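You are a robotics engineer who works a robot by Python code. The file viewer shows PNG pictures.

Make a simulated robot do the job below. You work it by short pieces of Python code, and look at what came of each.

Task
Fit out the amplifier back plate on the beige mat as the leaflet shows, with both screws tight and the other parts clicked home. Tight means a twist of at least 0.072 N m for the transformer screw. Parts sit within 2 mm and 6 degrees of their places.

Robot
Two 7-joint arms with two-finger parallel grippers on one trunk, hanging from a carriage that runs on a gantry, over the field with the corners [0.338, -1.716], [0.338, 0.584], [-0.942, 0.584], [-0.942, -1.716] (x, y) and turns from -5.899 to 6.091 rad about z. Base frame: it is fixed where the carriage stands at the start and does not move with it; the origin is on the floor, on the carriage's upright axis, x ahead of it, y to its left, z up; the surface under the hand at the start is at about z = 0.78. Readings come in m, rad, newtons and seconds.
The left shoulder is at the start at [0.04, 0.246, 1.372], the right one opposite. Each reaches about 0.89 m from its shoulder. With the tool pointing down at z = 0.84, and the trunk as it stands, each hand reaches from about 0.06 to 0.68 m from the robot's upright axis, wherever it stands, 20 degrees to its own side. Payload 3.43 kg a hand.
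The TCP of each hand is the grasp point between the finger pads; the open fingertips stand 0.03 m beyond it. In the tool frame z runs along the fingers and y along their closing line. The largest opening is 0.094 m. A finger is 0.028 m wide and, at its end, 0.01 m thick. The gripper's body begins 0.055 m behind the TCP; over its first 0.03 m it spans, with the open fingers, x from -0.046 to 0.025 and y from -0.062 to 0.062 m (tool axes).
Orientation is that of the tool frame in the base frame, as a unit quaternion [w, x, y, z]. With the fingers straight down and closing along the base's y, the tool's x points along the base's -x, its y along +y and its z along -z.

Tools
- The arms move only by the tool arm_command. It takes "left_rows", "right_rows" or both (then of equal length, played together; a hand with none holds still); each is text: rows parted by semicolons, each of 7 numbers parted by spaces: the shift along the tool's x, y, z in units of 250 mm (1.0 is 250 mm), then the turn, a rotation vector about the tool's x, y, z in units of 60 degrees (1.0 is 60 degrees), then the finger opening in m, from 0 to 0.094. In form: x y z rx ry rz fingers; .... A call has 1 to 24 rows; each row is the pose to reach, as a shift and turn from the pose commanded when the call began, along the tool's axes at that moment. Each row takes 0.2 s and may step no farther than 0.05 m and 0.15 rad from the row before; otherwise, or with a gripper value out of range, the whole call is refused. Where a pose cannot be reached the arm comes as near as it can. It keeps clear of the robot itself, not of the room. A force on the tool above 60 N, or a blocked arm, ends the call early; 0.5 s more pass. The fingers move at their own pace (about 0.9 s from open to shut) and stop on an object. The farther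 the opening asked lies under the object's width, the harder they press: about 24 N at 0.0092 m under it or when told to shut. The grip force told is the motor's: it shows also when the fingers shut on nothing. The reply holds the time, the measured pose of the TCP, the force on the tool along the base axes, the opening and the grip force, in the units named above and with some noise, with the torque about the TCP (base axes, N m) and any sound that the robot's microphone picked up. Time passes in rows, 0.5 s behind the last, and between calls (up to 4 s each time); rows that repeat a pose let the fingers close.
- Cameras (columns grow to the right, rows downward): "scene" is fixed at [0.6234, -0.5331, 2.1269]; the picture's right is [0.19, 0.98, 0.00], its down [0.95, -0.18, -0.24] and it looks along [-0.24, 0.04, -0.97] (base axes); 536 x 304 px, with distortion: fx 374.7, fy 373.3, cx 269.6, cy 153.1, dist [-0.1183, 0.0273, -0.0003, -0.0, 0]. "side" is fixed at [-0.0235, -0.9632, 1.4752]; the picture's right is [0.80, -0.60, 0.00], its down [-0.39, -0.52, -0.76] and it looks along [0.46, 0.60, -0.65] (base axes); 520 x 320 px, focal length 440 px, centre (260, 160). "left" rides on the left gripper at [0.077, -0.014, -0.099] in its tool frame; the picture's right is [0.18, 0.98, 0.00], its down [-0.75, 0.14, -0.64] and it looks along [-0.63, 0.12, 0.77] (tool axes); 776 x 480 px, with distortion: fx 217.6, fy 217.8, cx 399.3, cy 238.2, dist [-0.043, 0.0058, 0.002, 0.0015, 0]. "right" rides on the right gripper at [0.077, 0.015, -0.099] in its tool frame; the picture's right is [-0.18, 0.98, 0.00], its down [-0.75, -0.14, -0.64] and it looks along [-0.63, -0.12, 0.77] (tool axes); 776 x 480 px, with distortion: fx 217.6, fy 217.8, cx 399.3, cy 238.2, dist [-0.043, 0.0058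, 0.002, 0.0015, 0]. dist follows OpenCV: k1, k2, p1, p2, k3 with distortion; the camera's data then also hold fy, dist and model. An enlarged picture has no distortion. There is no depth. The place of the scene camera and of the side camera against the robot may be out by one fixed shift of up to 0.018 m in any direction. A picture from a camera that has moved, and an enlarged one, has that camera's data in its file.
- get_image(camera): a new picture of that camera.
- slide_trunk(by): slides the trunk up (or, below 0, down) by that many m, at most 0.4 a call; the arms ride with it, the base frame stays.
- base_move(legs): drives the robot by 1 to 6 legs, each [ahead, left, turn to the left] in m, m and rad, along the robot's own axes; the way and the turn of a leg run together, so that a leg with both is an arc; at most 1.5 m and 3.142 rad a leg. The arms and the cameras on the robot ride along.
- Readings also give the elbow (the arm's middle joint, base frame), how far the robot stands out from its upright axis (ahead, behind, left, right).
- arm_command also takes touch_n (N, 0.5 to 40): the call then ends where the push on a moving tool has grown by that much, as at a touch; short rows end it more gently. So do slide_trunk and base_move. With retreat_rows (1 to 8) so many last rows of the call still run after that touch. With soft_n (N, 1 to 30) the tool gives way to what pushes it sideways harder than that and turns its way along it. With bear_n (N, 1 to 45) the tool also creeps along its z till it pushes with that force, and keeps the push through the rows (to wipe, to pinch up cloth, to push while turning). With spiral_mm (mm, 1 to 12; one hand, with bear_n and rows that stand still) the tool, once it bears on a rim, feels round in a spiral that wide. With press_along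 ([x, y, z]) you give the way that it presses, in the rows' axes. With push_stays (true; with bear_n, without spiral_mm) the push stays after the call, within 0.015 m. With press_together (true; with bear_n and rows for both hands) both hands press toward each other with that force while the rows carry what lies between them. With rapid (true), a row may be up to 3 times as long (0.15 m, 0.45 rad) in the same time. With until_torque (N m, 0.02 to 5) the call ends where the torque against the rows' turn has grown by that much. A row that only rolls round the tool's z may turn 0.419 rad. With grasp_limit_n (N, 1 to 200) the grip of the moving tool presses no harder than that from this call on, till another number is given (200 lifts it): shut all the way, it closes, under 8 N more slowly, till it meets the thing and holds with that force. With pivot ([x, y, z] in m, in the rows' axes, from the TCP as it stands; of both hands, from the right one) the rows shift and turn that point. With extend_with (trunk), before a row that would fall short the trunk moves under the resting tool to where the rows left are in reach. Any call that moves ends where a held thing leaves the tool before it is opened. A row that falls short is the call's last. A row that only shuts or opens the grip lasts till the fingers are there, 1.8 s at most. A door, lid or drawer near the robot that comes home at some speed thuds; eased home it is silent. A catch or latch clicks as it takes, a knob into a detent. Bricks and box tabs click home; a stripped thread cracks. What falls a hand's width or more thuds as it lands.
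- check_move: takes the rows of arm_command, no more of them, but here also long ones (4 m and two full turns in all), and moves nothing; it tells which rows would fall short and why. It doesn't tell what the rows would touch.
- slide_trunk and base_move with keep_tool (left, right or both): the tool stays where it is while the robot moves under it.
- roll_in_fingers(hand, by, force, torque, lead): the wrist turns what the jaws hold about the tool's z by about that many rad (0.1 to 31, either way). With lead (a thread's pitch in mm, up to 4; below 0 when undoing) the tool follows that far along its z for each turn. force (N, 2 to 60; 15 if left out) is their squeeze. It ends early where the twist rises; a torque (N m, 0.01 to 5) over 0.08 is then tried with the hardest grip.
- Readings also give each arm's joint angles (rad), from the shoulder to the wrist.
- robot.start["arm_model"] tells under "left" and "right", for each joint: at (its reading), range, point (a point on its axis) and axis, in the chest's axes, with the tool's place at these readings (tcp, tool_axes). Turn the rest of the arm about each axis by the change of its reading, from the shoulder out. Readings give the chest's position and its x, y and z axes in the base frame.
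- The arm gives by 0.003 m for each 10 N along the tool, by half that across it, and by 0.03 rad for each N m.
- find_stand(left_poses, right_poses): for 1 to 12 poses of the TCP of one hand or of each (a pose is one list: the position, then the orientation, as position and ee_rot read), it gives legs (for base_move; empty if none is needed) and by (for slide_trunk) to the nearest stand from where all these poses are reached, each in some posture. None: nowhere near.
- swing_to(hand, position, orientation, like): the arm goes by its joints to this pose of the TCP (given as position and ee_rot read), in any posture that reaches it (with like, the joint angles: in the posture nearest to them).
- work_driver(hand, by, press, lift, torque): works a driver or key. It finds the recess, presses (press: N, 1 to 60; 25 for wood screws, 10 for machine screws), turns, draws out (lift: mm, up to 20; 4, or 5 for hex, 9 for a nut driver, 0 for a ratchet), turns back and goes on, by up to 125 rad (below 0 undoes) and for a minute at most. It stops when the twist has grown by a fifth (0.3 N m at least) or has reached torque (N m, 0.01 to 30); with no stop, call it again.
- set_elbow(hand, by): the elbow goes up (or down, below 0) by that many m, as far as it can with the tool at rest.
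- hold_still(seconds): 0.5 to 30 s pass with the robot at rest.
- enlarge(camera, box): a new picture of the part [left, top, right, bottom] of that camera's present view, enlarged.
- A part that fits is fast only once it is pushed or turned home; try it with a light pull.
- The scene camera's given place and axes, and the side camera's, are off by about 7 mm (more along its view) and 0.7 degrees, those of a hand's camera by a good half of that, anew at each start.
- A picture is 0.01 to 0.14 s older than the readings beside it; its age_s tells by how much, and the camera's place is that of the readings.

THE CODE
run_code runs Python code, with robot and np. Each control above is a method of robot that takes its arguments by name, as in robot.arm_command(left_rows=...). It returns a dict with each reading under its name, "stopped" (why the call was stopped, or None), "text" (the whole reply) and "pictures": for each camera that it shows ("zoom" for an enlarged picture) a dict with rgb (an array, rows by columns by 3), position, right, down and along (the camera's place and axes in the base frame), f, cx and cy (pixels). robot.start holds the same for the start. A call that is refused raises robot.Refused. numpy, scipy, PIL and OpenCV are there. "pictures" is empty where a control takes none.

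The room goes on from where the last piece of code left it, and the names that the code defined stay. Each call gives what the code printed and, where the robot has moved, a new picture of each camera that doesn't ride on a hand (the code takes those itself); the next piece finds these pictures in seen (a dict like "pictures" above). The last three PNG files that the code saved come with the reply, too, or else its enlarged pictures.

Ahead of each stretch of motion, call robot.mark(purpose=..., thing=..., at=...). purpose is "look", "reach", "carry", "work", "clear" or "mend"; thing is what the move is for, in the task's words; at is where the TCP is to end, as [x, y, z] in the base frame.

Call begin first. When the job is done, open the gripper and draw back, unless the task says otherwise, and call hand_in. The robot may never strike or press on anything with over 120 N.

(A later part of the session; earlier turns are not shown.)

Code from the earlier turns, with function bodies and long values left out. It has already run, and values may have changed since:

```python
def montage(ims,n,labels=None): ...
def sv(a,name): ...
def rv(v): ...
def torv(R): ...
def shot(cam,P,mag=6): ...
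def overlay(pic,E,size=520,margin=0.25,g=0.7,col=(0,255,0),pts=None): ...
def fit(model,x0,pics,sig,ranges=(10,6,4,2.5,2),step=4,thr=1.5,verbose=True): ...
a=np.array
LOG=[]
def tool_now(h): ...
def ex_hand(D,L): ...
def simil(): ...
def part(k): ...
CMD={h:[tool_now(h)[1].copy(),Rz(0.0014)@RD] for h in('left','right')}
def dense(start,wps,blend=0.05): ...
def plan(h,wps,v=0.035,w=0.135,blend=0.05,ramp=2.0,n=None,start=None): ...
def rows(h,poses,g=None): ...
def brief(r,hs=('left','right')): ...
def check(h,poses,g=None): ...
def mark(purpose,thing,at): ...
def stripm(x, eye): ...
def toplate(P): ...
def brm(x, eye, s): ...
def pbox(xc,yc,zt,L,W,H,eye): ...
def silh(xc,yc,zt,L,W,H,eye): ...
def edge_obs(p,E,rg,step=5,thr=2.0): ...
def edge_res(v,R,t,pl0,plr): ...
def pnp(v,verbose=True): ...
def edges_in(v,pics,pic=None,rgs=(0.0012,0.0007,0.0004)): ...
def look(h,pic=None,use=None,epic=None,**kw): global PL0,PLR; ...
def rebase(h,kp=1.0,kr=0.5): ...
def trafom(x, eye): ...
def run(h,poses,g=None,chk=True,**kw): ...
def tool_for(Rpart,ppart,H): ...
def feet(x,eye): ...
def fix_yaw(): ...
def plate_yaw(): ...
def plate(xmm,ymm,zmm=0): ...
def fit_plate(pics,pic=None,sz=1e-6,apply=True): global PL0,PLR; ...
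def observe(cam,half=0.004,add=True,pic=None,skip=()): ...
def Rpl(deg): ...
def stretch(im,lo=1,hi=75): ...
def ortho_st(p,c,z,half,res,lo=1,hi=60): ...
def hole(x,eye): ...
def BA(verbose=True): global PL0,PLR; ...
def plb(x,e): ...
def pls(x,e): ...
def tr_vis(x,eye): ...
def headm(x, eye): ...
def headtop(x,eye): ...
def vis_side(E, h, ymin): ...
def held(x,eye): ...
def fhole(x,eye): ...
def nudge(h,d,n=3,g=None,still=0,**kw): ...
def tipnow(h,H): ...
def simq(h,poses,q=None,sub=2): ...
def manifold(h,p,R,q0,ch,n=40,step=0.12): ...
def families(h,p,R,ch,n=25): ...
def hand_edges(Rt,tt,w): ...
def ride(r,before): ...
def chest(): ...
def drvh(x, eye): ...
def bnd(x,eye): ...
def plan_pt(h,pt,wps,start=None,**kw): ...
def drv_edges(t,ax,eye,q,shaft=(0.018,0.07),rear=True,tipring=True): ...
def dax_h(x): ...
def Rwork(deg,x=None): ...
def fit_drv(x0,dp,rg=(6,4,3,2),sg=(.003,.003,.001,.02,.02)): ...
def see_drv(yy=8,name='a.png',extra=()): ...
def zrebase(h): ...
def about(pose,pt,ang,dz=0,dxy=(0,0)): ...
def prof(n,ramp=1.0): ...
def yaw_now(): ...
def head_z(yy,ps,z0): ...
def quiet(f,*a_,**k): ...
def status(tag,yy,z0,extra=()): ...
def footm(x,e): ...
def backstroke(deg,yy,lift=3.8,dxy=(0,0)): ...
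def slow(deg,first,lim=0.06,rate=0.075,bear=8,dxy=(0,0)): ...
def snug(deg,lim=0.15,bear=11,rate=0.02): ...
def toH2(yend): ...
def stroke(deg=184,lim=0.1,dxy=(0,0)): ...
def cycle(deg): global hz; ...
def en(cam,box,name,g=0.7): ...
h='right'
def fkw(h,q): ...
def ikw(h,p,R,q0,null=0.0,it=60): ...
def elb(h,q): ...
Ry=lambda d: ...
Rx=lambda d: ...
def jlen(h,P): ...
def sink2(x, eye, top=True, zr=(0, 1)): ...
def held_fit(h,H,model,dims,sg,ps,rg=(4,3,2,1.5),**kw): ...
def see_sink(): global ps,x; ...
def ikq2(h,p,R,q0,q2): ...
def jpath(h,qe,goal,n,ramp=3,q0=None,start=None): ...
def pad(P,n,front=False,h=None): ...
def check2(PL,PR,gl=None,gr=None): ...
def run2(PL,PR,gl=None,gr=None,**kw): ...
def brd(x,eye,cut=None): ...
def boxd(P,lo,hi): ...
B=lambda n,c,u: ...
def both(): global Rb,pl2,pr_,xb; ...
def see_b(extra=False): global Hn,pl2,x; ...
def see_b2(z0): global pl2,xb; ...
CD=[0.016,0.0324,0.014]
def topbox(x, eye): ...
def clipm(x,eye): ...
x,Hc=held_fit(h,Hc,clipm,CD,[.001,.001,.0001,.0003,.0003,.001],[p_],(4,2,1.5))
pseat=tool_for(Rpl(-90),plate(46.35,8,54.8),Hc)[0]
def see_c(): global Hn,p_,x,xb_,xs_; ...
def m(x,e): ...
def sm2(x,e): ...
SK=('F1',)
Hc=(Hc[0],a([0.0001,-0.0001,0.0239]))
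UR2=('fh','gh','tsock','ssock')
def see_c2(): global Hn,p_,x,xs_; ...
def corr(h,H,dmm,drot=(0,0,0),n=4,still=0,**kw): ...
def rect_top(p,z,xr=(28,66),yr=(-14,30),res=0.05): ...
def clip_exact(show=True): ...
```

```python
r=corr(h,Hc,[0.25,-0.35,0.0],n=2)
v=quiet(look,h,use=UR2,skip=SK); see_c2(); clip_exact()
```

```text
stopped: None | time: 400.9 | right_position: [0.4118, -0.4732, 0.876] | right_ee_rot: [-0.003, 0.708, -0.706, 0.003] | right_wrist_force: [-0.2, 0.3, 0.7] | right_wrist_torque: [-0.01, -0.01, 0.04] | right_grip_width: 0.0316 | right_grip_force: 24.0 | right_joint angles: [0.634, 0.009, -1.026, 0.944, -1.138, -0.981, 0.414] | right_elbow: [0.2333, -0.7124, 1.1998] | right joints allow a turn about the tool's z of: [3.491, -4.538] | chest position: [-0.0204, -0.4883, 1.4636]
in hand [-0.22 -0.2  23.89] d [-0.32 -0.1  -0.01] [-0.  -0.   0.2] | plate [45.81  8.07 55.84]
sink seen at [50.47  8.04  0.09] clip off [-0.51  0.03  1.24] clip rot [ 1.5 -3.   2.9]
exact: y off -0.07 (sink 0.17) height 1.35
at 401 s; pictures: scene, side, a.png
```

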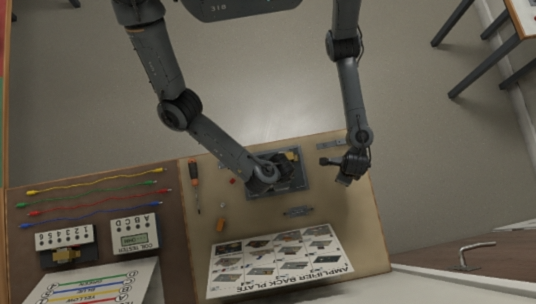

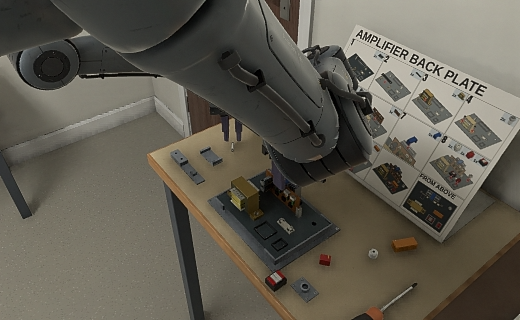

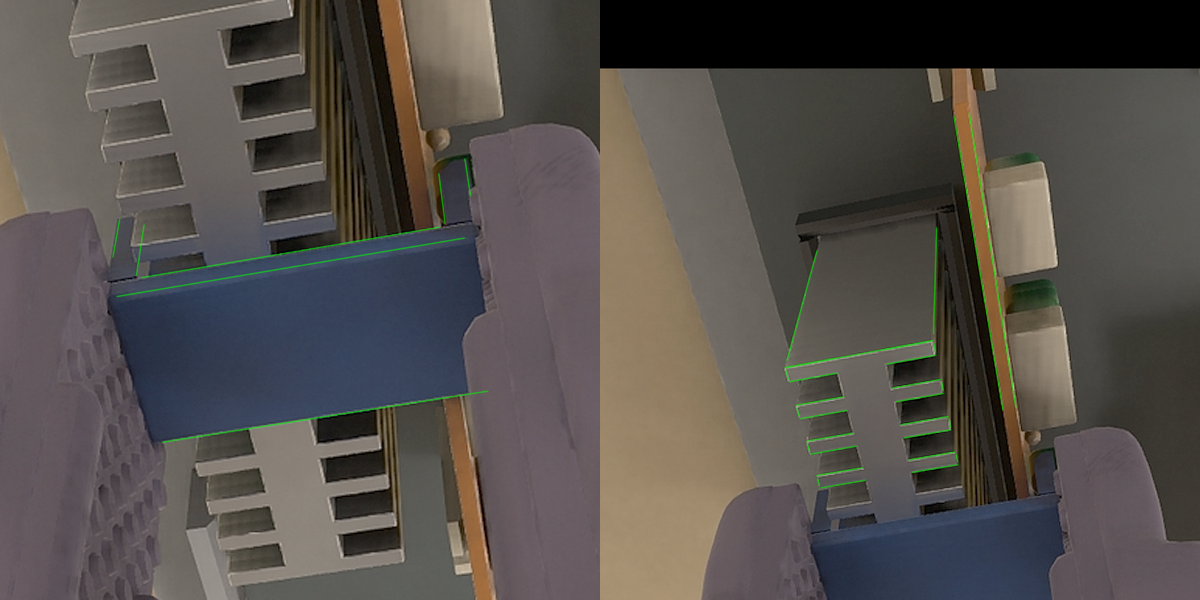

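```python
p0,R0=CMD[h]
P=[(p0+a([0.0001,-0.00005,-z/1000]),R0) for z in(0.4,0.9,1.5,2.2,3.2,4.6,6.2,7.8,9,9,9)]
r=run(h,P)
v=quiet(look,h,use=UR2,skip=SK); see_c2(); clip_exact()
```

```text
stopped: None | time: 403.2 | right_position: [0.4112, -0.4738, 0.8749] | right_ee_rot: [0.001, 0.71, -0.704, 0.001] | right_wrist_force: [-3.4, -4.1, 20.1] | right_mean force: [-3.61, -3.28, 19.29] | right_wrist_torque: [-0.16, 0.3, 0.04] | right_grip_width: 0.0316 | right_grip_force: 23.6 | right_joint angles: [0.639, 0.0, -1.028, 0.922, -1.134, -0.974, 0.401] | right_elbow: [0.2323, -0.709, 1.2032] | right joints allow a turn about the tool's z of: [3.316, -4.538] | chest position: [-0.0203, -0.4887, 1.4637]
in hand [-0.22 -0.51 23.9 ] d [-0.32 -0.41  0.  ] [-0.   0.   0.7] | plate [46.6   8.18 54.01]
sink seen at [50.54  8.05  0.1 ] clip off [ 0.2   0.13 -0.59] clip rot [0.3 5.  6.4]
exact: y off 0.05 (sink 0.15) height -0.46
at 403 s; pictures: scene, side, a.png
```

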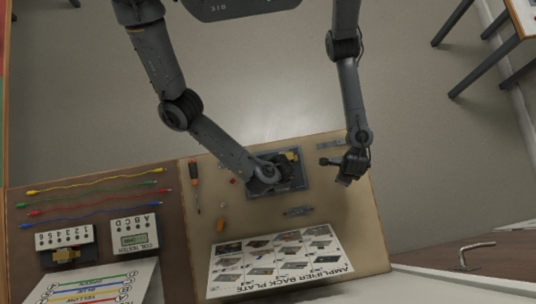

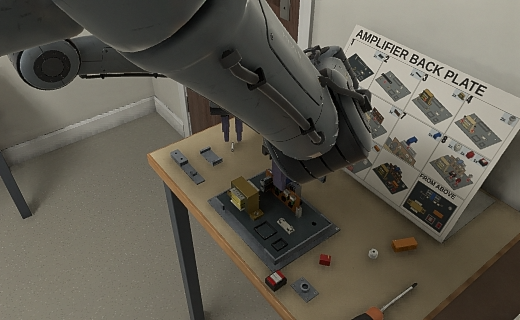

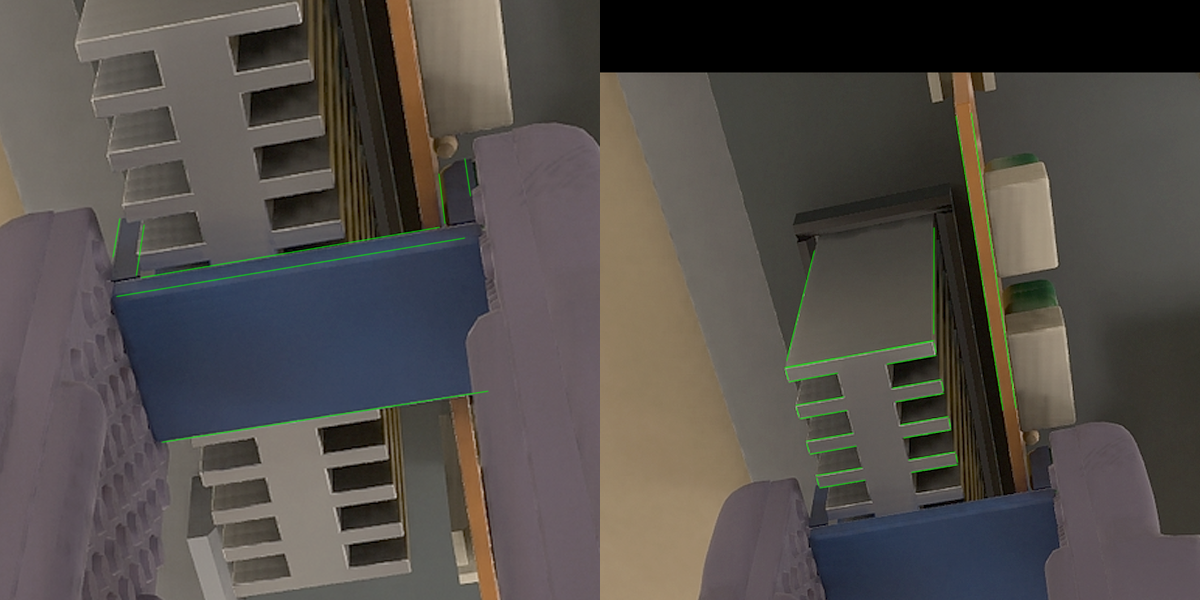

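```python
r=corr(h,Hc,[0.5,0.5,6.0],n=3)
p0,R0=CMD[h]
r=run(h,[(p0,R0)],0.040)
r=run(h,plan(h,[(p0+[0.0004,0.0008,0.0135],R0)],n=3,ramp=1))
r=run(h,[tuple(CMD[h])],0.0)
v=look(h,use=UR2,skip=SK); print(tipnow(h,a([0,0,0.0303])))
xk_=np.r_[plate(46.35,8,54.55),torv(Rpl(90)),CD]
def see_c3():
    global xk_
    pp=[shot(h,plate(46,4,52),6),shot('side',plate(46,4,52),8)]
    sv(montage([overlay(p,topbox(xk_,p.t),600,0.25) for p in pp],2),'a.png')
see_c3()
```

```text
stopped: None | time: 404.0 | right_position: [0.4113, -0.4737, 0.8751] | right_ee_rot: [-0.001, 0.709, -0.705, 0.002] | right_wrist_force: [-0.7, -0.9, 2.9] | right_wrist_torque: [-0.03, 0.05, -0.01] | right_grip_width: 0.0316 | right_grip_force: 23.8 | right_joint angles: [0.637, 0.003, -1.028, 0.932, -1.133, -0.976, 0.405] | right_elbow: [0.2339, -0.7082, 1.2009] | right joints allow a turn about the tool's z of: [3.491, -4.538] | chest position: [-0.0204, -0.4884, 1.4634]
stopped: None | time: 404.8 | right_position: [0.4119, -0.4739, 0.8735] | right_ee_rot: [-0.001, 0.709, -0.705, 0.002] | right_wrist_force: [-0.4, -0.1, 0.7] | right_mean force: [-0.38, -0.48, 1.94] | right_wrist_torque: [0.04, -0.03, -0.01] | right_grip_width: 0.0398 | right_grip_force: 0.0 | right_joint angles: [0.637, 0.003, -1.03, 0.929, -1.127, -0.974, 0.401] | right_elbow: [0.233, -0.7105, 1.2034] | right joints allow a turn about the tool's z of: [3.491, -4.538] | chest position: [-0.0205, -0.4884, 1.4636]
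stopped: None | time: 405.7 | right_position: [0.4112, -0.4728, 0.8857] | right_ee_rot: [-0.002, 0.709, -0.705, 0.002] | right_wrist_force: [0.2, -0.6, 0.7] | right_wrist_torque: [-0.01, -0.01, 0.02] | right_grip_width: 0.0398 | right_grip_force: 0.1 | right_joint angles: [0.635, 0.009, -1.004, 0.967, -1.187, -1.0, 0.449] | right_elbow: [0.2337, -0.7148, 1.2017] | right joints allow a turn about the tool's z of: [3.665, -4.538] | chest position: [-0.0205, -0.4884, 1.4636]
stopped: None | time: 406.7 | right_position: [0.4113, -0.4727, 0.8857] | right_ee_rot: [-0.002, 0.709, -0.705, 0.002] | right_wrist_force: [0.4, -0.5, 0.5] | right_mean force: [0.07, -0.08, 0.23] | right_wrist_torque: [0.0, -0.02, 0.02] | right_grip_width: 0.0 | right_grip_force: 18.6 | right_joint angles: [0.635, 0.009, -1.004, 0.967, -1.189, -1.0, 0.449] | right_elbow: [0.2337, -0.7148, 1.2017] | right joints allow a turn about the tool's z of: [3.665, -4.538] | chest position: [-0.0205, -0.4884, 1.4636]
right {'P1': [-0.24, 1.75], 'P2': [-0.09, 1.82], 'P3': [-0.19, 1.56]}
pnp d [-1.72  1.52  0.52  0.72 -0.44 -0.39] sd [1.   0.86 0.23 0.09 0.09 0.07] res {'P1': 0.9, 'P2': 1.0, 'P3': 1.1}
tool [ 0.4118 -0.4725  0.8853] plate [46.08  8.38 90.03] rot vs down [-0.0044 -0.0015  1.5752] | vs CMD [-0.38  0.72  0.13] [-2.2 -0.1 -0.2]
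[46.1912  8.3223 59.7274]
at 407 s; pictures: scene, side, a.png
```

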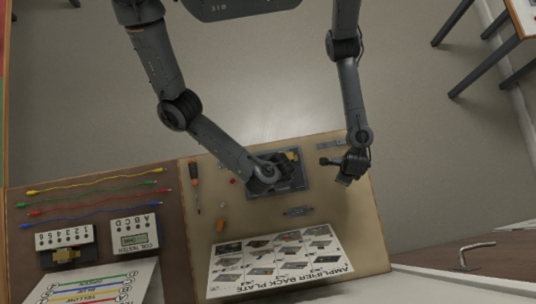

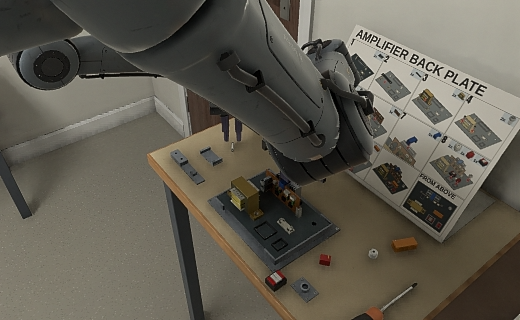

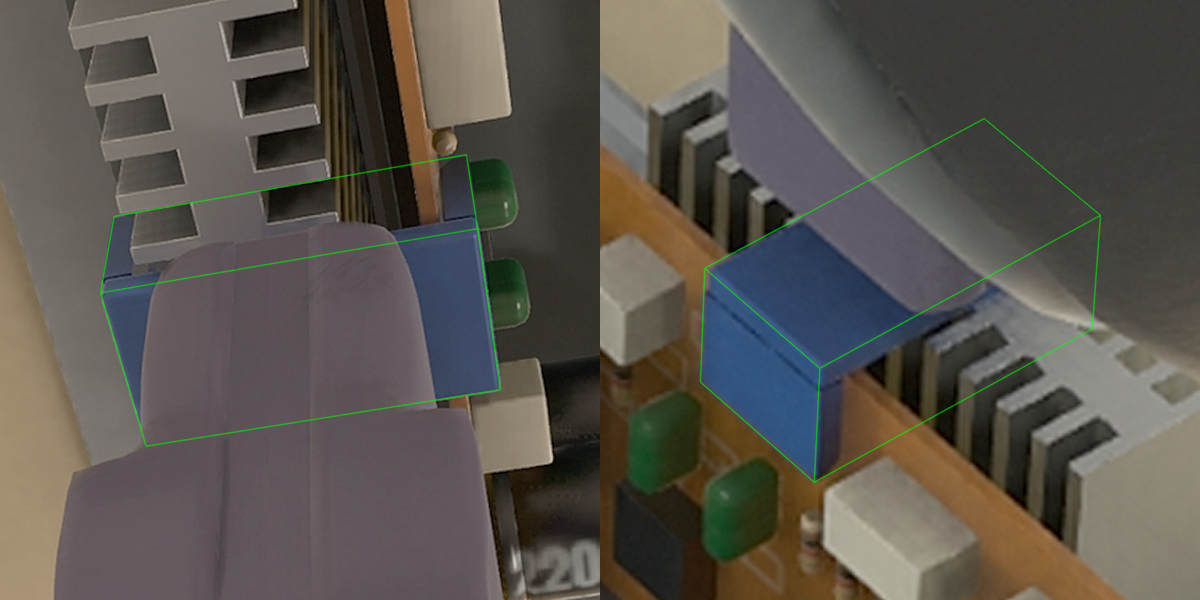

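```python
p0,R0=CMD[h]
P=[(p0+a([0.0008-0.17*max(0,z-5.2)/1000,-0.0003-0.1*max(0,z-5.2)/1000,-z/1000]),R0) for z in(2,4.5,6.5,9,11.5,14,16.5,18.3,19,19,19)]
r=run(h,P)
v=look(h,use=UR2,skip=SK); print(tipnow(h,a([0,0,0.0303]))); see_c3()
```

```text
stopped: None | time: 409.0 | right_position: [0.4127, -0.4725, 0.881] | right_ee_rot: [-0.002, 0.71, -0.704, 0.0] | right_wrist_force: [-7.6, -2.9, 34.4] | right_mean force: [-7.82, -2.94, 35.11] | right_wrist_torque: [-0.09, 0.29, 0.01] | right_grip_width: 0.0 | right_grip_force: 18.6 | right_joint angles: [0.637, 0.005, -1.014, 0.946, -1.159, -0.984, 0.419] | right_elbow: [0.2341, -0.7134, 1.2009] | right joints allow a turn about the tool's z of: [3.316, -4.538] | chest position: [-0.0201, -0.4886, 1.4638]
right {'P1': [0.02, 1.7], 'P2': [0.22, 1.67], 'P3': [0.09, 1.36]}
pnp d [-1.63  1.81  1.19  0.56 -0.45 -1.09] sd [0.99 0.87 0.24 0.09 0.09 0.07] res {'P1': 1.0, 'P2': 1.3, 'P3': 1.0}
tool [ 0.4128 -0.4727  0.8797] plate [47.08  8.17 84.34] rot vs down [ 0.0005 -0.0023  1.5793] | vs CMD [ 2.16  2.19 13.44] [1.4 2.4 4. ]
[47.1142  8.2208 54.0422]
at 409 s; pictures: scene, side, a.png
```

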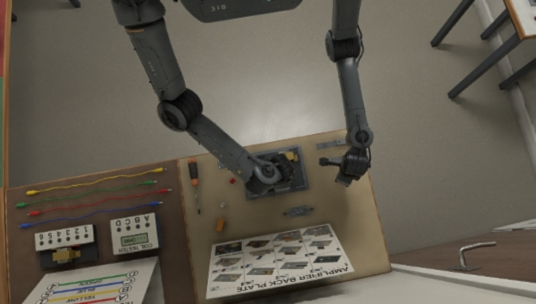

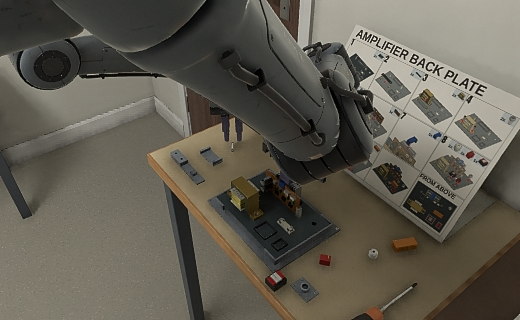

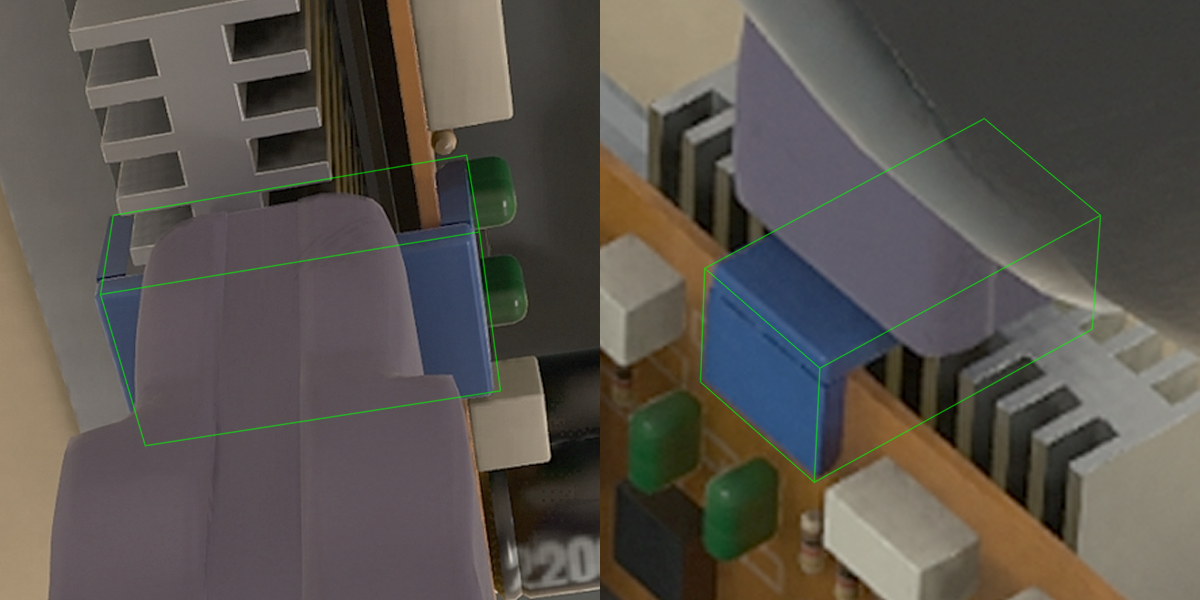

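```python
print([(l['time'],l['heard']) for l in LOG if 'heard' in l])
mark('mend','blue clip: take it again',pseat+[0,0,0.004])
p0,R0=CMD[h]
pu=p0+a([0.0022,0.0014,0.0175])
P=plan(h,[(pu,R0)],n=4,ramp=1.2)
r=run(h,P+[P[-1]],[0,0,0,0,0.040])
v=look(h,use=UR2,skip=SK); t=tipnow(h,a([0,0,0.0303])); print(t)
r=nudge(h,[(46.6-t[0])*0.5,(8-t[1])*0.5,51.9-t[2]],n=3)
v=look(h,use=UR2,skip=SK); t=tipnow(h,a([0,0,0.0303])); print(t); see_c3()
```

```text
[(325.3, 'snap'), (353.9, 'snap')]
stopped: None | time: 411.1 | right_position: [0.4128, -0.4727, 0.887] | right_ee_rot: [-0.003, 0.709, -0.705, -0.002] | right_wrist_force: [-0.5, -1.0, 0.1] | right_wrist_torque: [0.03, 0.0, 0.01] | right_grip_width: 0.0398 | right_grip_force: 0.0 | right_joint angles: [0.635, 0.01, -1.0, 0.967, -1.183, -0.993, 0.44] | right_elbow: [0.2332, -0.7118, 1.2004] | right joints allow a turn about the tool's z of: [3.665, -4.538] | chest position: [-0.0205, -0.4884, 1.4636]
right {'F3': [-2.04, 0.29], 'P2': [-2.74, 0.43], 'P3': [-2.74, 0.75]}
pnp d [-1.13  0.38 -0.22  1.15 -0.49 -0.23] sd [0.74 0.65 0.24 0.07 0.07 0.07] res {'F3': 2.7, 'P2': 0.5, 'P3': 0.7}
tool [ 0.4131 -0.4725  0.8853] plate [47.31  8.38 89.98] rot vs down [ 0.0022 -0.0065  1.5756] | vs CMD [0.2  1.   1.58] [5.1 0.9 0.2]
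[47.3957  8.542  59.681 ]
stopped: None | time: 412.0 | right_position: [0.412, -0.475, 0.8777] | right_ee_rot: [-0.003, 0.709, -0.705, -0.002] | right_wrist_force: [0.4, 0.4, -0.3] | right_wrist_torque: [0.0, 0.0, 0.01] | right_grip_width: 0.0398 | right_grip_force: 0.1 | right_joint angles: [0.634, 0.01, -1.018, 0.948, -1.147, -0.979, 0.414] | right_elbow: [0.2313, -0.7121, 1.2002] | right joints allow a turn about the tool's z of: [3.491, -4.538] | chest position: [-0.0205, -0.4883, 1.4636]
right {'F3': [-0.73, -0.8], 'P2': [-1.41, -0.68], 'P3': [-1.4, -0.2]}
pnp d [-0.76  0.8  -0.02  0.41  0.79  0.35] sd [0.69 0.66 0.24 0.07 0.06 0.06] res {'F3': 2.1, 'P2': 0.8, 'P3': 0.8}
tool [ 0.4121 -0.4731  0.8771] plate [46.39  7.76 81.75] rot vs down [ 0.0007 -0.0056  1.5749] | vs CMD [-0.33  0.66  1.13] [ 3.7  0.5 -0.4]
[46.48    7.8838 51.4491]
at 412 s; pictures: scene, side, a.png
```

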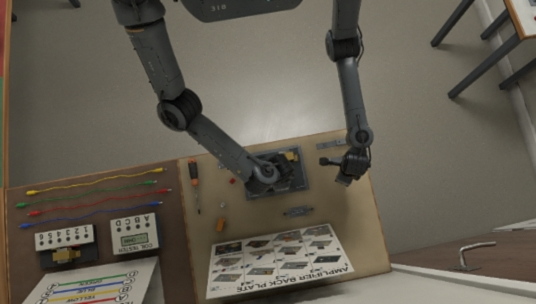

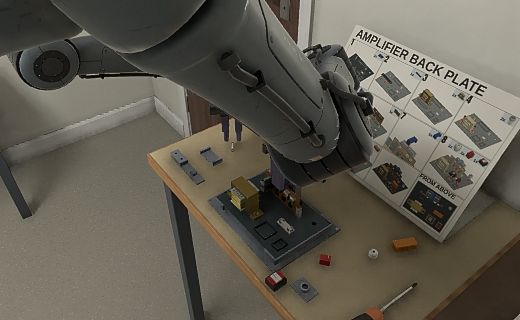

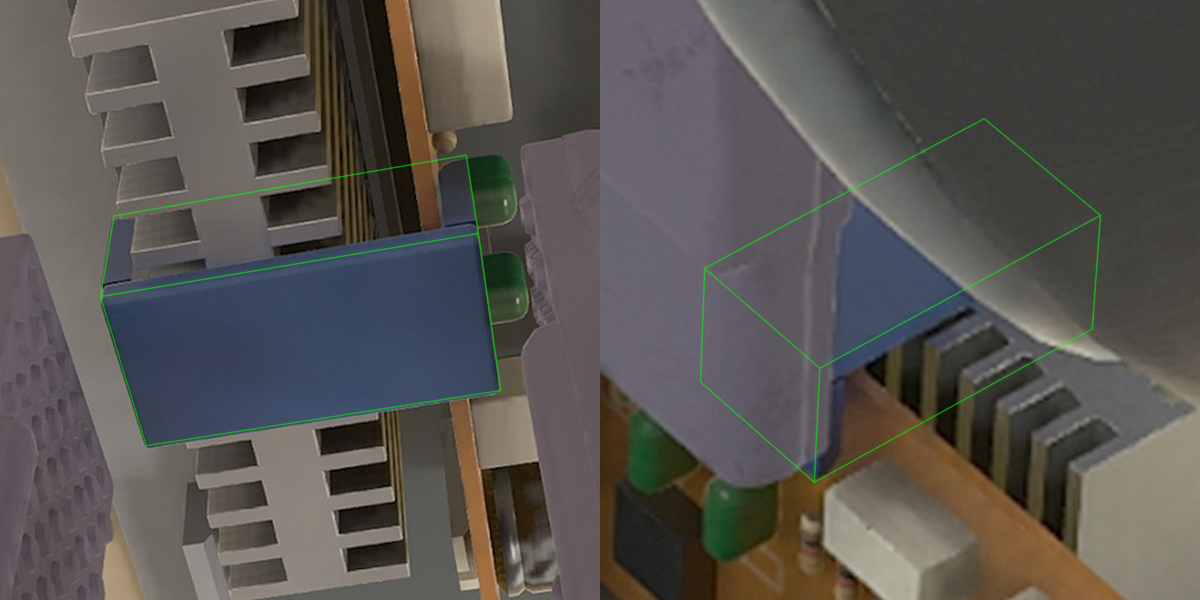

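```python
r=run(h,[tuple(CMD[h])],0.0)
v=quiet(look,h,use=UR2,skip=SK); Rt,tt=tool_now(h)
Hc=(Rt.T@Rpl(90),Rt.T@(plate(toplate(tt+Rt@[0,-0.0001,0.028])[0],8.2,54.6)-tt)); print(Hc[1])
r=nudge(h,[0,0,3.0],n=3,still=1)
v=quiet(look,h,use=UR2,skip=SK); see_c2()
```

```text
stopped: None | time: 413.0 | right_position: [0.4121, -0.4749, 0.8778] | right_ee_rot: [-0.003, 0.709, -0.705, -0.002] | right_wrist_force: [0.3, 0.2, -0.3] | right_mean force: [0.14, -0.26, 0.07] | right_wrist_torque: [-0.02, 0.0, 0.02] | right_grip_width: 0.0319 | right_grip_force: 23.0 | right_joint angles: [0.634, 0.01, -1.018, 0.948, -1.147, -0.979, 0.414] | right_elbow: [0.2313, -0.7121, 1.2002] | right joints allow a turn about the tool's z of: [3.491, -4.538] | chest position: [-0.0205, -0.4884, 1.4636]
[-0.0002 -0.0001  0.0273]
stopped: None | time: 413.9 | right_position: [0.4113, -0.474, 0.8793] | right_ee_rot: [-0.003, 0.709, -0.705, -0.002] | right_wrist_force: [-1.7, -0.5, 0.5] | right_wrist_torque: [0.02, 0.04, 0.0] | right_grip_width: 0.0319 | right_grip_force: 24.1 | right_joint angles: [0.635, 0.009, -1.012, 0.948, -1.154, -0.981, 0.417] | right_elbow: [0.2327, -0.7102, 1.201] | right joints allow a turn about the tool's z of: [3.491, -4.538] | chest position: [-0.0206, -0.4884, 1.4636]
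in hand [-0.44 -0.1  27.31] d [-0.23  0.01 -0.  ] [ 0.   0.  -0.2] | plate [46.87  8.23 55.94]
sink seen at [50.45  8.06  0.11] clip off [0.57 0.17 1.33] clip rot [-0.1  1.6  0. ]
at 414 s; pictures: scene, side, a.png
```

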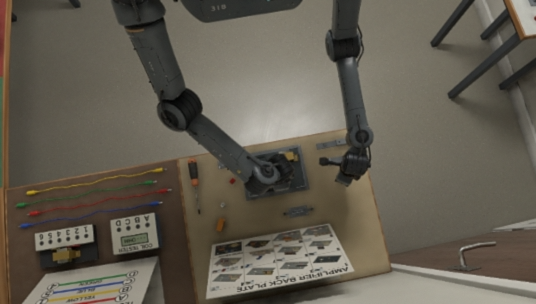

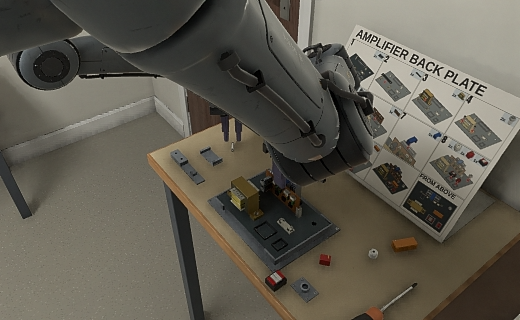

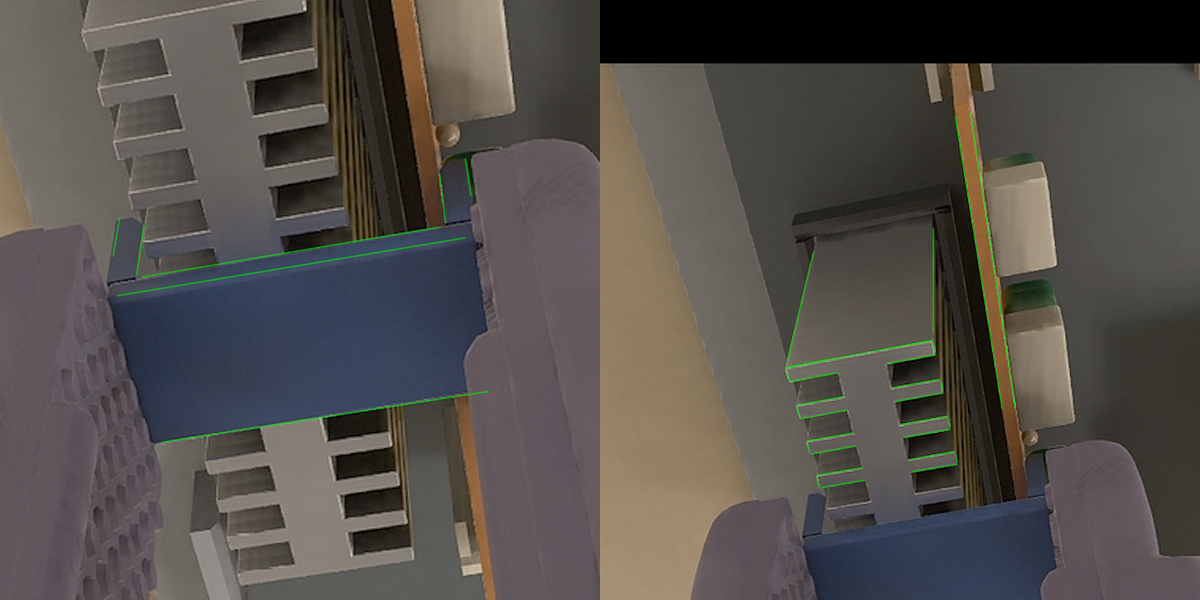

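```python
Hc=(Hc[0],a([-0.0004,-0.0001,0.0273]))
p0,R0=CMD[h]
mark('look','heat sink: feel on which face the catch for the clip is',p0+[0.008,0,0])
P=plan(h,[(p0+[-0.0003,0,0.016],R0,0.002),(p0+[0.008,0,0.016],R0,0.002),(p0+[0.008,0,0.0108],R0)],n=7,ramp=2)
r=run(h,P)
v=look(h,use=UR2,skip=SK); see_c2()
```

```text
stopped: None | time: 415.7 | right_position: [0.4206, -0.4721, 0.8904] | right_ee_rot: [-0.003, 0.709, -0.705, -0.002] | right_wrist_force: [-0.7, -0.4, 0.5] | right_wrist_torque: [0.01, 0.01, 0.01] | right_grip_width: 0.0319 | right_grip_force: 24.2 | right_joint angles: [0.654, 0.0, -0.993, 0.941, -1.187, -0.988, 0.429] | right_elbow: [0.2409, -0.7126, 1.2016] | right joints allow a turn about the tool's z of: [3.491, -4.538] | chest position: [-0.0205, -0.4884, 1.4636]
right {'F3': [0.4, -0.18], 'P2': [0.29, -0.34], 'P3': [0.2, -0.4]}
pnp d [-1.53  1.53  1.5   0.47  0.24 -0.47] sd [0.85 0.77 0.26 0.09 0.09 0.06] res {'F3': 2.8, 'P2': 1.0, 'P3': 1.5}
tool [ 0.4213 -0.4721  0.8894] plate [55.56  8.77 94.08] rot vs down [ 0.0015 -0.0075  1.5754] | vs CMD [ 0.85  1.67 -0.34] [ 5.4 -0.3  0.1]
in hand [-0.52 -0.2  27.31] d [-0.12 -0.1   0.01] [-0.   0.   0.2] | plate [55.87  9.44 66.78]
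sink seen at [50.44  7.98  0.11] clip off [ 9.58  1.46 12.17] clip rot [ 1.  -0.5  0. ]
at 416 s; pictures: scene, side, a.png
```

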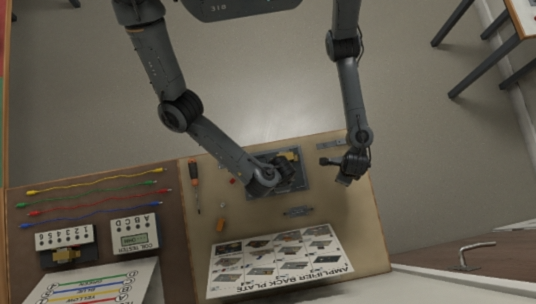

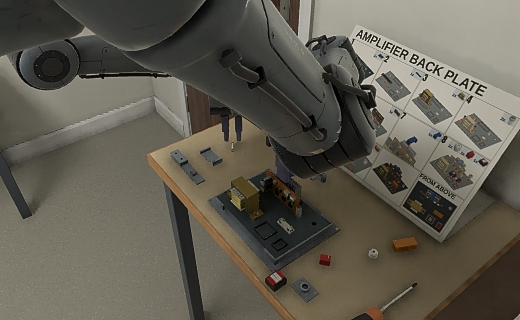

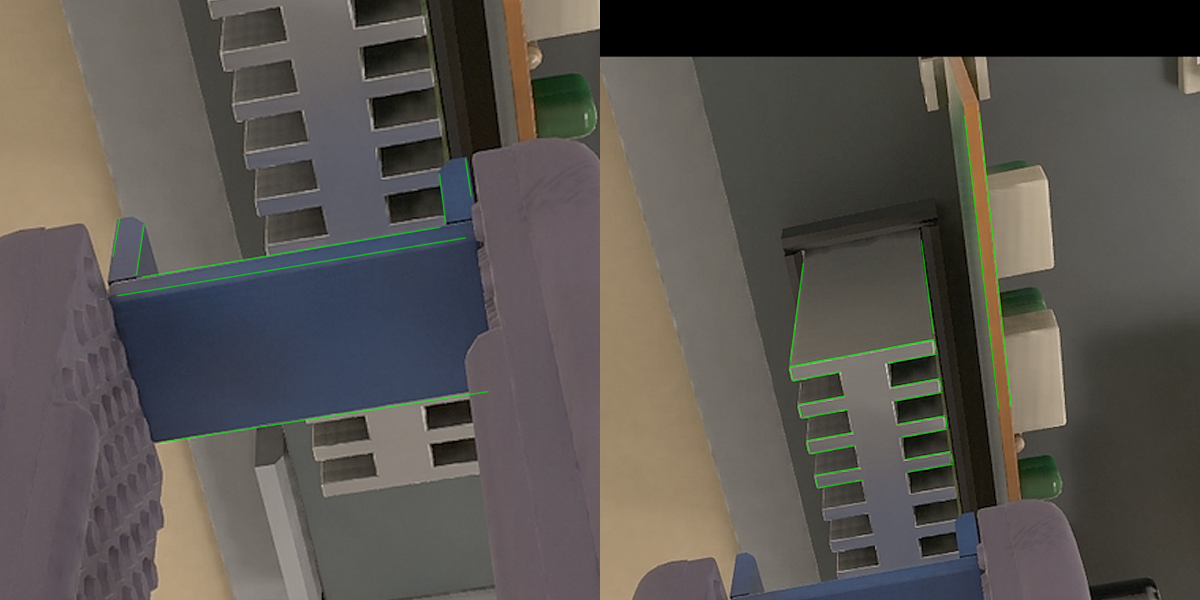

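```python
p0,R0=CMD[h]; d=a([-0.0007,-0.0008,0])
P=plan(h,[(p0+d+[0,0,-0.0003],R0,0.0005),(p0+d+[0,0,-0.0095],R0)],n=6,ramp=2)
r=run(h,P,touch_n=3)
v=look(h,use=UR2,skip=SK); see_c2()
```

```text
stopped: None | time: 417.1 | right_position: [0.4192, -0.4738, 0.8805] | right_ee_rot: [-0.003, 0.709, -0.706, -0.002] | right_wrist_force: [0.0, -0.7, -0.5] | right_wrist_torque: [0.03, -0.01, 0.0] | right_grip_width: 0.0319 | right_grip_force: 23.9 | right_joint angles: [0.651, 0.0, -1.009, 0.92, -1.148, -0.972, 0.4] | right_elbow: [0.2372, -0.7087, 1.2044] | right joints allow a turn about the tool's z of: [3.316, -4.538] | chest position: [-0.0205, -0.4883, 1.4636]
right {'F3': [-0.08, 0.63], 'P2': [0.16, 0.23], 'P3': [-0.05, -0.02]}
pnp d [-1.59  0.61  1.47  0.88  0.5  -0.31] sd [0.84 0.66 0.25 0.07 0.08 0.06] res {'F3': 2.5, 'P2': 1.3, 'P3': 0.4}
tool [ 0.4202 -0.4733  0.8806] plate [54.47  7.59 85.31] rot vs down [ 0.0015 -0.0064  1.5747] | vs CMD [0.46 1.29 0.39] [ 4.7  0.5 -0.7]
in hand [-0.41 -0.16 27.3 ] d [-0.01 -0.06  0.  ] [-0.  0.  0.] | plate [54.72  8.14 58.01]
sink seen at [50.49  8.    0.13] clip off [8.38 0.14 3.38] clip rot [ 0.3  0.3 -0.6]
at 417 s; pictures: scene, side, a.png
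```

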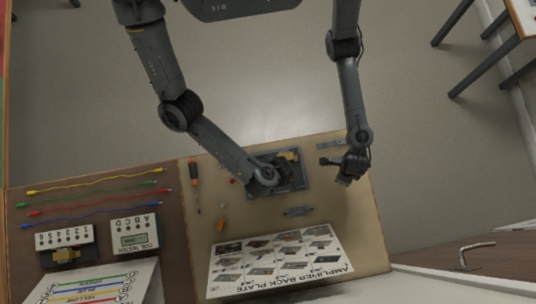

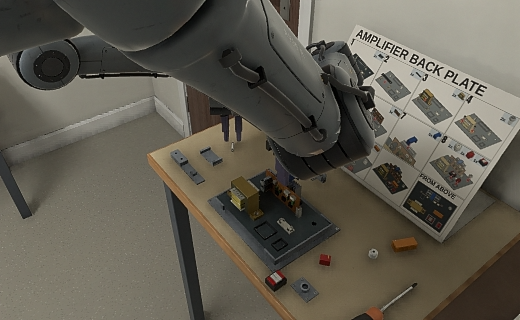

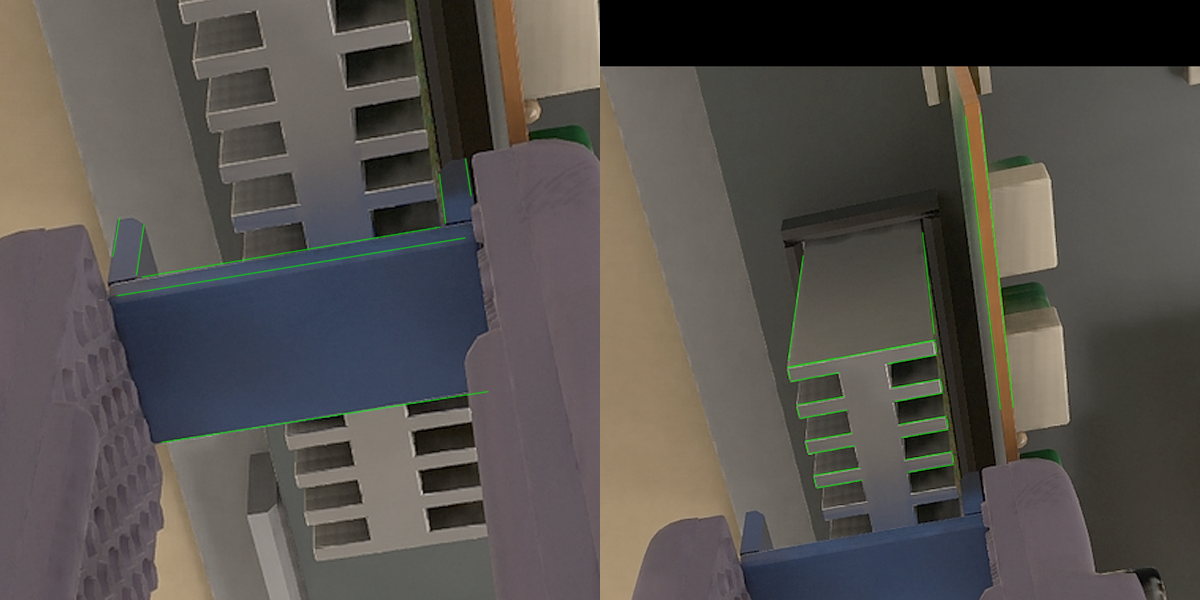

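```python
p0,R0=CMD[h]
r=run(h,[(p0+[0,0,-z/1000],R0) for z in(0.8,1.7,2.4,2.85,2.85,2.85,2.85)])
v=look(h,use=UR2,skip=SK); see_c2()
```

```text
stopped: None | time: 418.6 | right_position: [0.42, -0.4741, 0.8788] | right_ee_rot: [-0.003, 0.709, -0.705, -0.002] | right_wrist_force: [-0.2, 0.0, 3.0] | right_mean force: [-0.31, -0.09, 2.27] | right_wrist_torque: [0.01, 0.04, -0.04] | right_grip_width: 0.0319 | right_grip_force: 23.5 | right_joint angles: [0.651, -0.002, -1.014, 0.913, -1.136, -0.967, 0.391] | right_elbow: [0.2384, -0.708, 1.2018] | right joints allow a turn about the tool's z of: [3.316, -4.538] | chest position: [-0.0204, -0.4884, 1.4637]
right {'F3': [0.11, 1.32], 'P2': [-0.12, 1.06], 'P3': [-0.18, 1.18]}
pnp d [-1.45  1.11  1.4   0.5  -0.08 -0.26] sd [0.82 0.71 0.26 0.07 0.07 0.06] res {'F3': 2.6, 'P2': 1.0, 'P3': 1.1}
tool [ 0.4206 -0.4731  0.878 ] plate [54.85  7.78 82.73] rot vs down [ 0.0018 -0.0071  1.5752] | vs CMD [0.84 1.48 0.66] [ 5.3  0.2 -0.2]
in hand [-0.42 -0.2  27.3 ] d [-0.02 -0.1   0.  ] [-0.   0.   0.1] | plate [55.15  8.36 55.43]
sink seen at [50.5   7.99  0.13] clip off [8.8  0.37 0.8 ] clip rot [ 0.9 -0.  -0.2]
at 419 s; pictures: scene, side, a.png
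```

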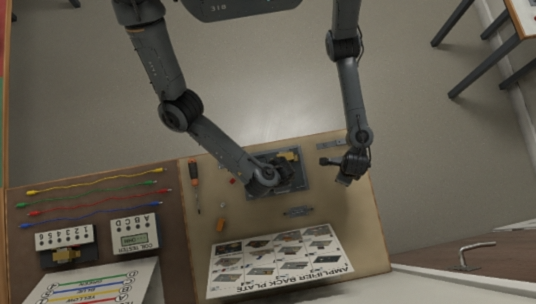

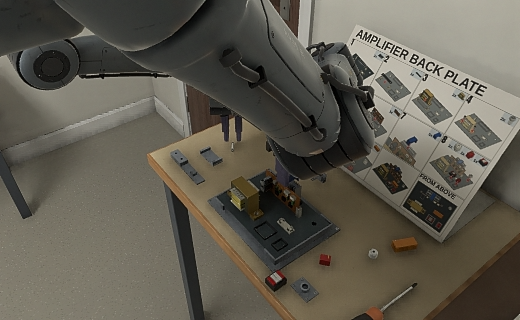

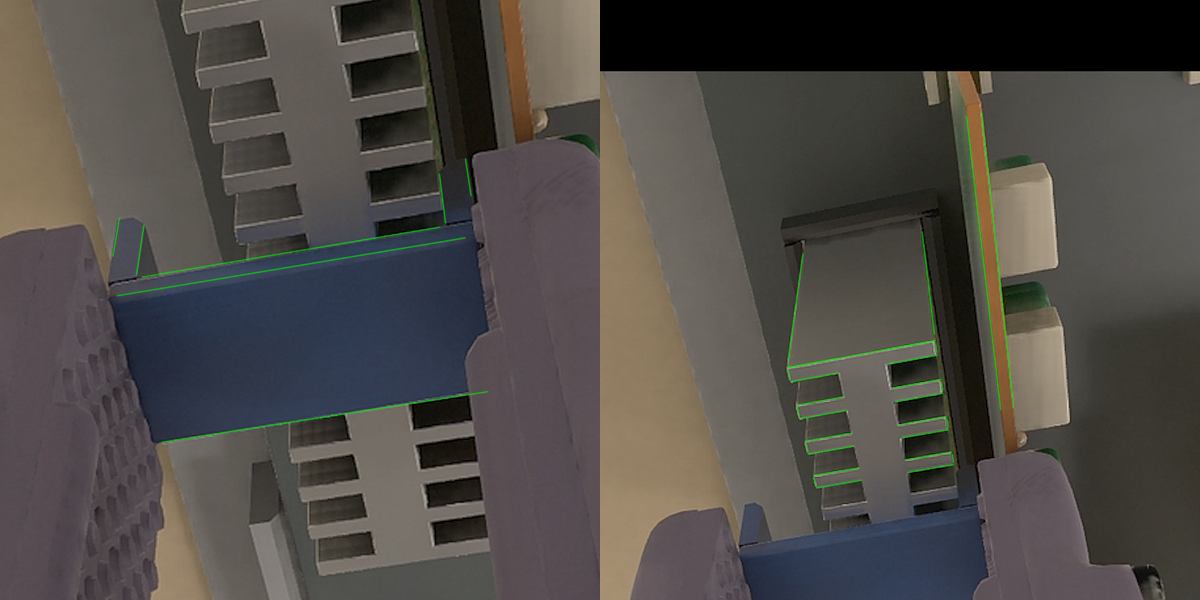

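```python
r=run(h,[tuple(CMD[h])]*3,0.0365)
v=look(h,use=UR2,skip=SK)
Rt,tt=tool_now(h); p_=shot(h,tt+Rt@[0.005,0,0.03],5); psd=shot('side',plate(50,4,52),8)
x0_=np.r_[plate(54.9,8.2,55.2),torv(Rpl(90)),CD]
xk_=fit(lambda x,e:clipm(x,e)+[(a(x[:3])+rv(x[3:6])@[-.007,s*.0161,-0.0001],a(x[:3])+rv(x[3:6])@[.007,s*.0161,-0.0001]) for s in(-1,1)],x0_,[p_],[.001,.001,.001,.001,.001,.005,1e-7,1e-7,1e-7],(6,4,2,1.5)); print(toplate(xk_[:3]))
sv(montage([overlay(p,clipm(x,p.t) if p is p_ else topbox(x,p.t),700,0.2) for p in(p_,psd)],2),'a.png')
```

```text
stopped: None | time: 419.8 | right_position: [0.4197, -0.4742, 0.8783] | right_ee_rot: [-0.003, 0.709, -0.705, -0.002] | right_wrist_force: [0.9, 0.6, 0.2] | right_mean force: [-0.08, 0.01, 1.25] | right_wrist_torque: [-0.03, 0.01, -0.01] | right_grip_width: 0.0367 | right_grip_force: 0.1 | right_joint angles: [0.651, -0.002, -1.014, 0.911, -1.134, -0.967, 0.389] | right_elbow: [0.2384, -0.708, 1.2018] | right joints allow a turn about the tool's z of: [3.316, -4.538] | chest position: [-0.0205, -0.4884, 1.4636] | heard: snap
right {'F3': [0.13, 1.29], 'P2': [-0.03, 1.07], 'P3': [-0.22, 1.1]}
pnp d [-1.79  1.27  1.9   0.59  0.01 -0.28] sd [0.84 0.72 0.26 0.07 0.08 0.06] res {'F3': 2.6, 'P2': 1.1, 'P3': 0.7}
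tool [ 0.4204 -0.4731  0.8776] plate [54.68  7.77 82.24] rot vs down [ 0.0017 -0.0061  1.5757] | vs CMD [0.66 1.47 0.18] [4.7 0.8 0.3]
fit [ 0.4203 -0.4726  0.851  -0.0005  0.0002  1.5755  0.016   0.0324  0.014 ] med 0.3 n 154
[54.5443  8.2832 55.6632]
at 420 s; pictures: scene, side, a.png
```

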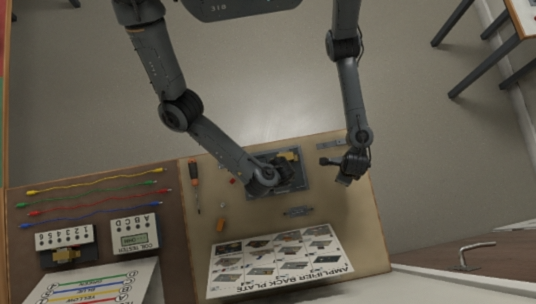

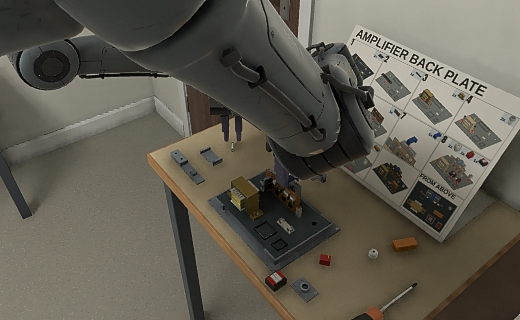

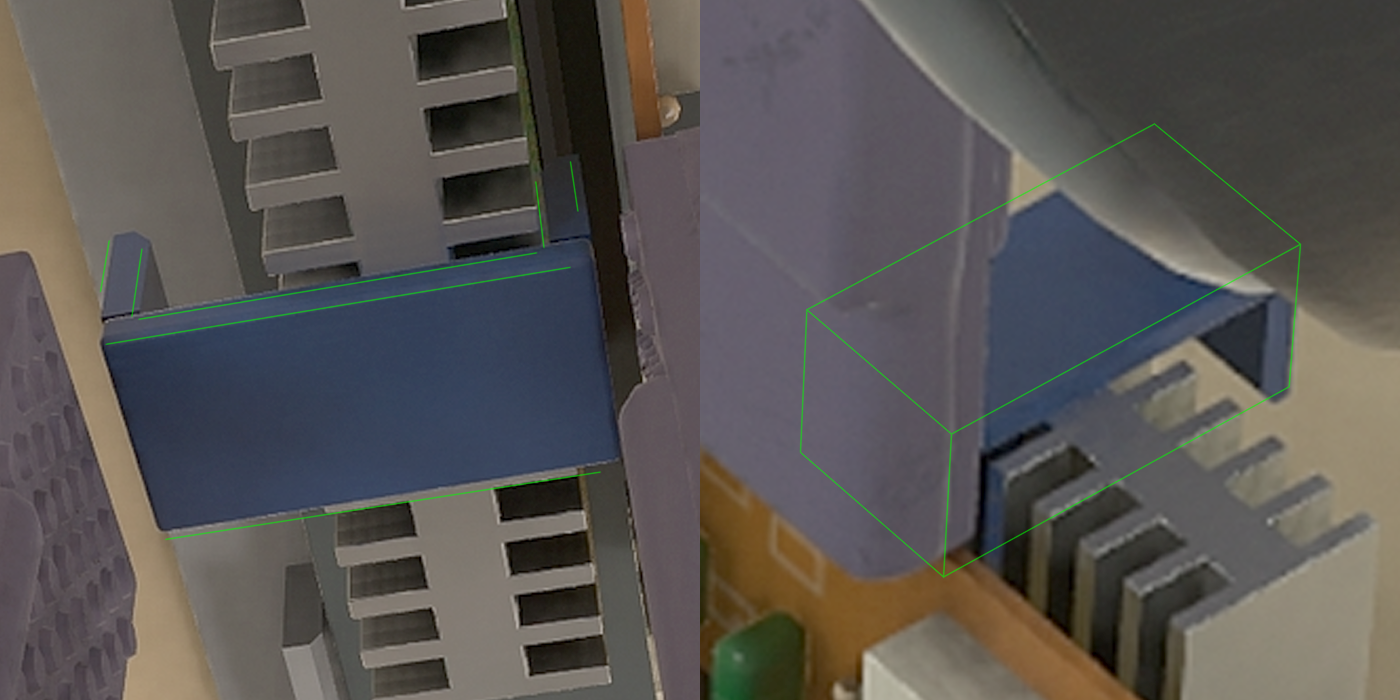

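```python
mark('mend','blue clip: take it off the wrongly turned heat sink',CMD[h][0]+[0,0,0.02])
r=run(h,[tuple(CMD[h])],0.0)
v=quiet(look,h,use=UR2,skip=SK); Rt,tt=tool_now(h)
Hc=(Rt.T@Rpl(90),Rt.T@(plate(54.65,8.0,54.6)-tt)); print(Hc[1])
r=nudge(h,[0.3,0.2,2.5],n=3,still=2)
v=look(h,skip=SK); see_c2()
```

```text
stopped: None | time: 420.8 | right_position: [0.4196, -0.4742, 0.8784] | right_ee_rot: [-0.003, 0.709, -0.706, -0.002] | right_wrist_force: [-1.0, 0.8, 0.5] | right_mean force: [-0.01, 0.07, 0.37] | right_wrist_torque: [-0.02, -0.04, -0.05] | right_grip_width: 0.0316 | right_grip_force: 24.0 | right_joint angles: [0.651, -0.002, -1.014, 0.913, -1.134, -0.967, 0.391] | right_elbow: [0.2384, -0.708, 1.2018] | right joints allow a turn about the tool's z of: [3.316, -4.538] | chest position: [-0.0205, -0.4883, 1.4636]
[-0.0001 -0.0001  0.0278]
stopped: None | time: 421.9 | right_position: [0.4205, -0.4731, 0.8781] | right_ee_rot: [-0.004, 0.709, -0.706, -0.001] | right_wrist_force: [0.4, -0.4, -5.8] | right_mean force: [0.81, 0.75, -5.07] | right_wrist_torque: [0.01, -0.06, -0.02] | right_grip_width: 0.0316 | right_grip_force: 24.5 | right_joint angles: [0.649, 0.0, -1.014, 0.916, -1.136, -0.969, 0.394] | right_elbow: [0.237, -0.7099, 1.2073] | right joints allow a turn about the tool's z of: [3.316, -4.538] | chest position: [-0.0206, -0.4883, 1.4636]
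right {'F3': [-0.93, -0.05], 'P2': [-1.03, -0.12], 'P3': [-1.23, -0.13]}
pnp d [-0.39 -0.26  0.64 -0.02 -0.12  0.15] sd [0.86 0.82 0.79 0.15 0.17 0.2 ] res {'F3': 0.4, 'P2': 0.5, 'P3': 0.8}
tool [ 0.4195 -0.4733  0.8782] plate [53.74  7.57 82.86] rot vs down [-0.0007 -0.0094  1.5725] | vs CMD [-0.58  1.07 -1.71] [ 5.2 -2.8 -2.8]
in hand [-0.32 -0.19 27.77] d [-0.23 -0.14  0.01] [ 0.   0.  -0.1] | plate [54.11  8.04 55.09]
sink seen at [49.81  7.98  0.14] clip off [8.45 0.07 0.45] clip rot [ 0.4 -3.1 -2.6]
at 422 s; pictures: scene, side, a.png
```

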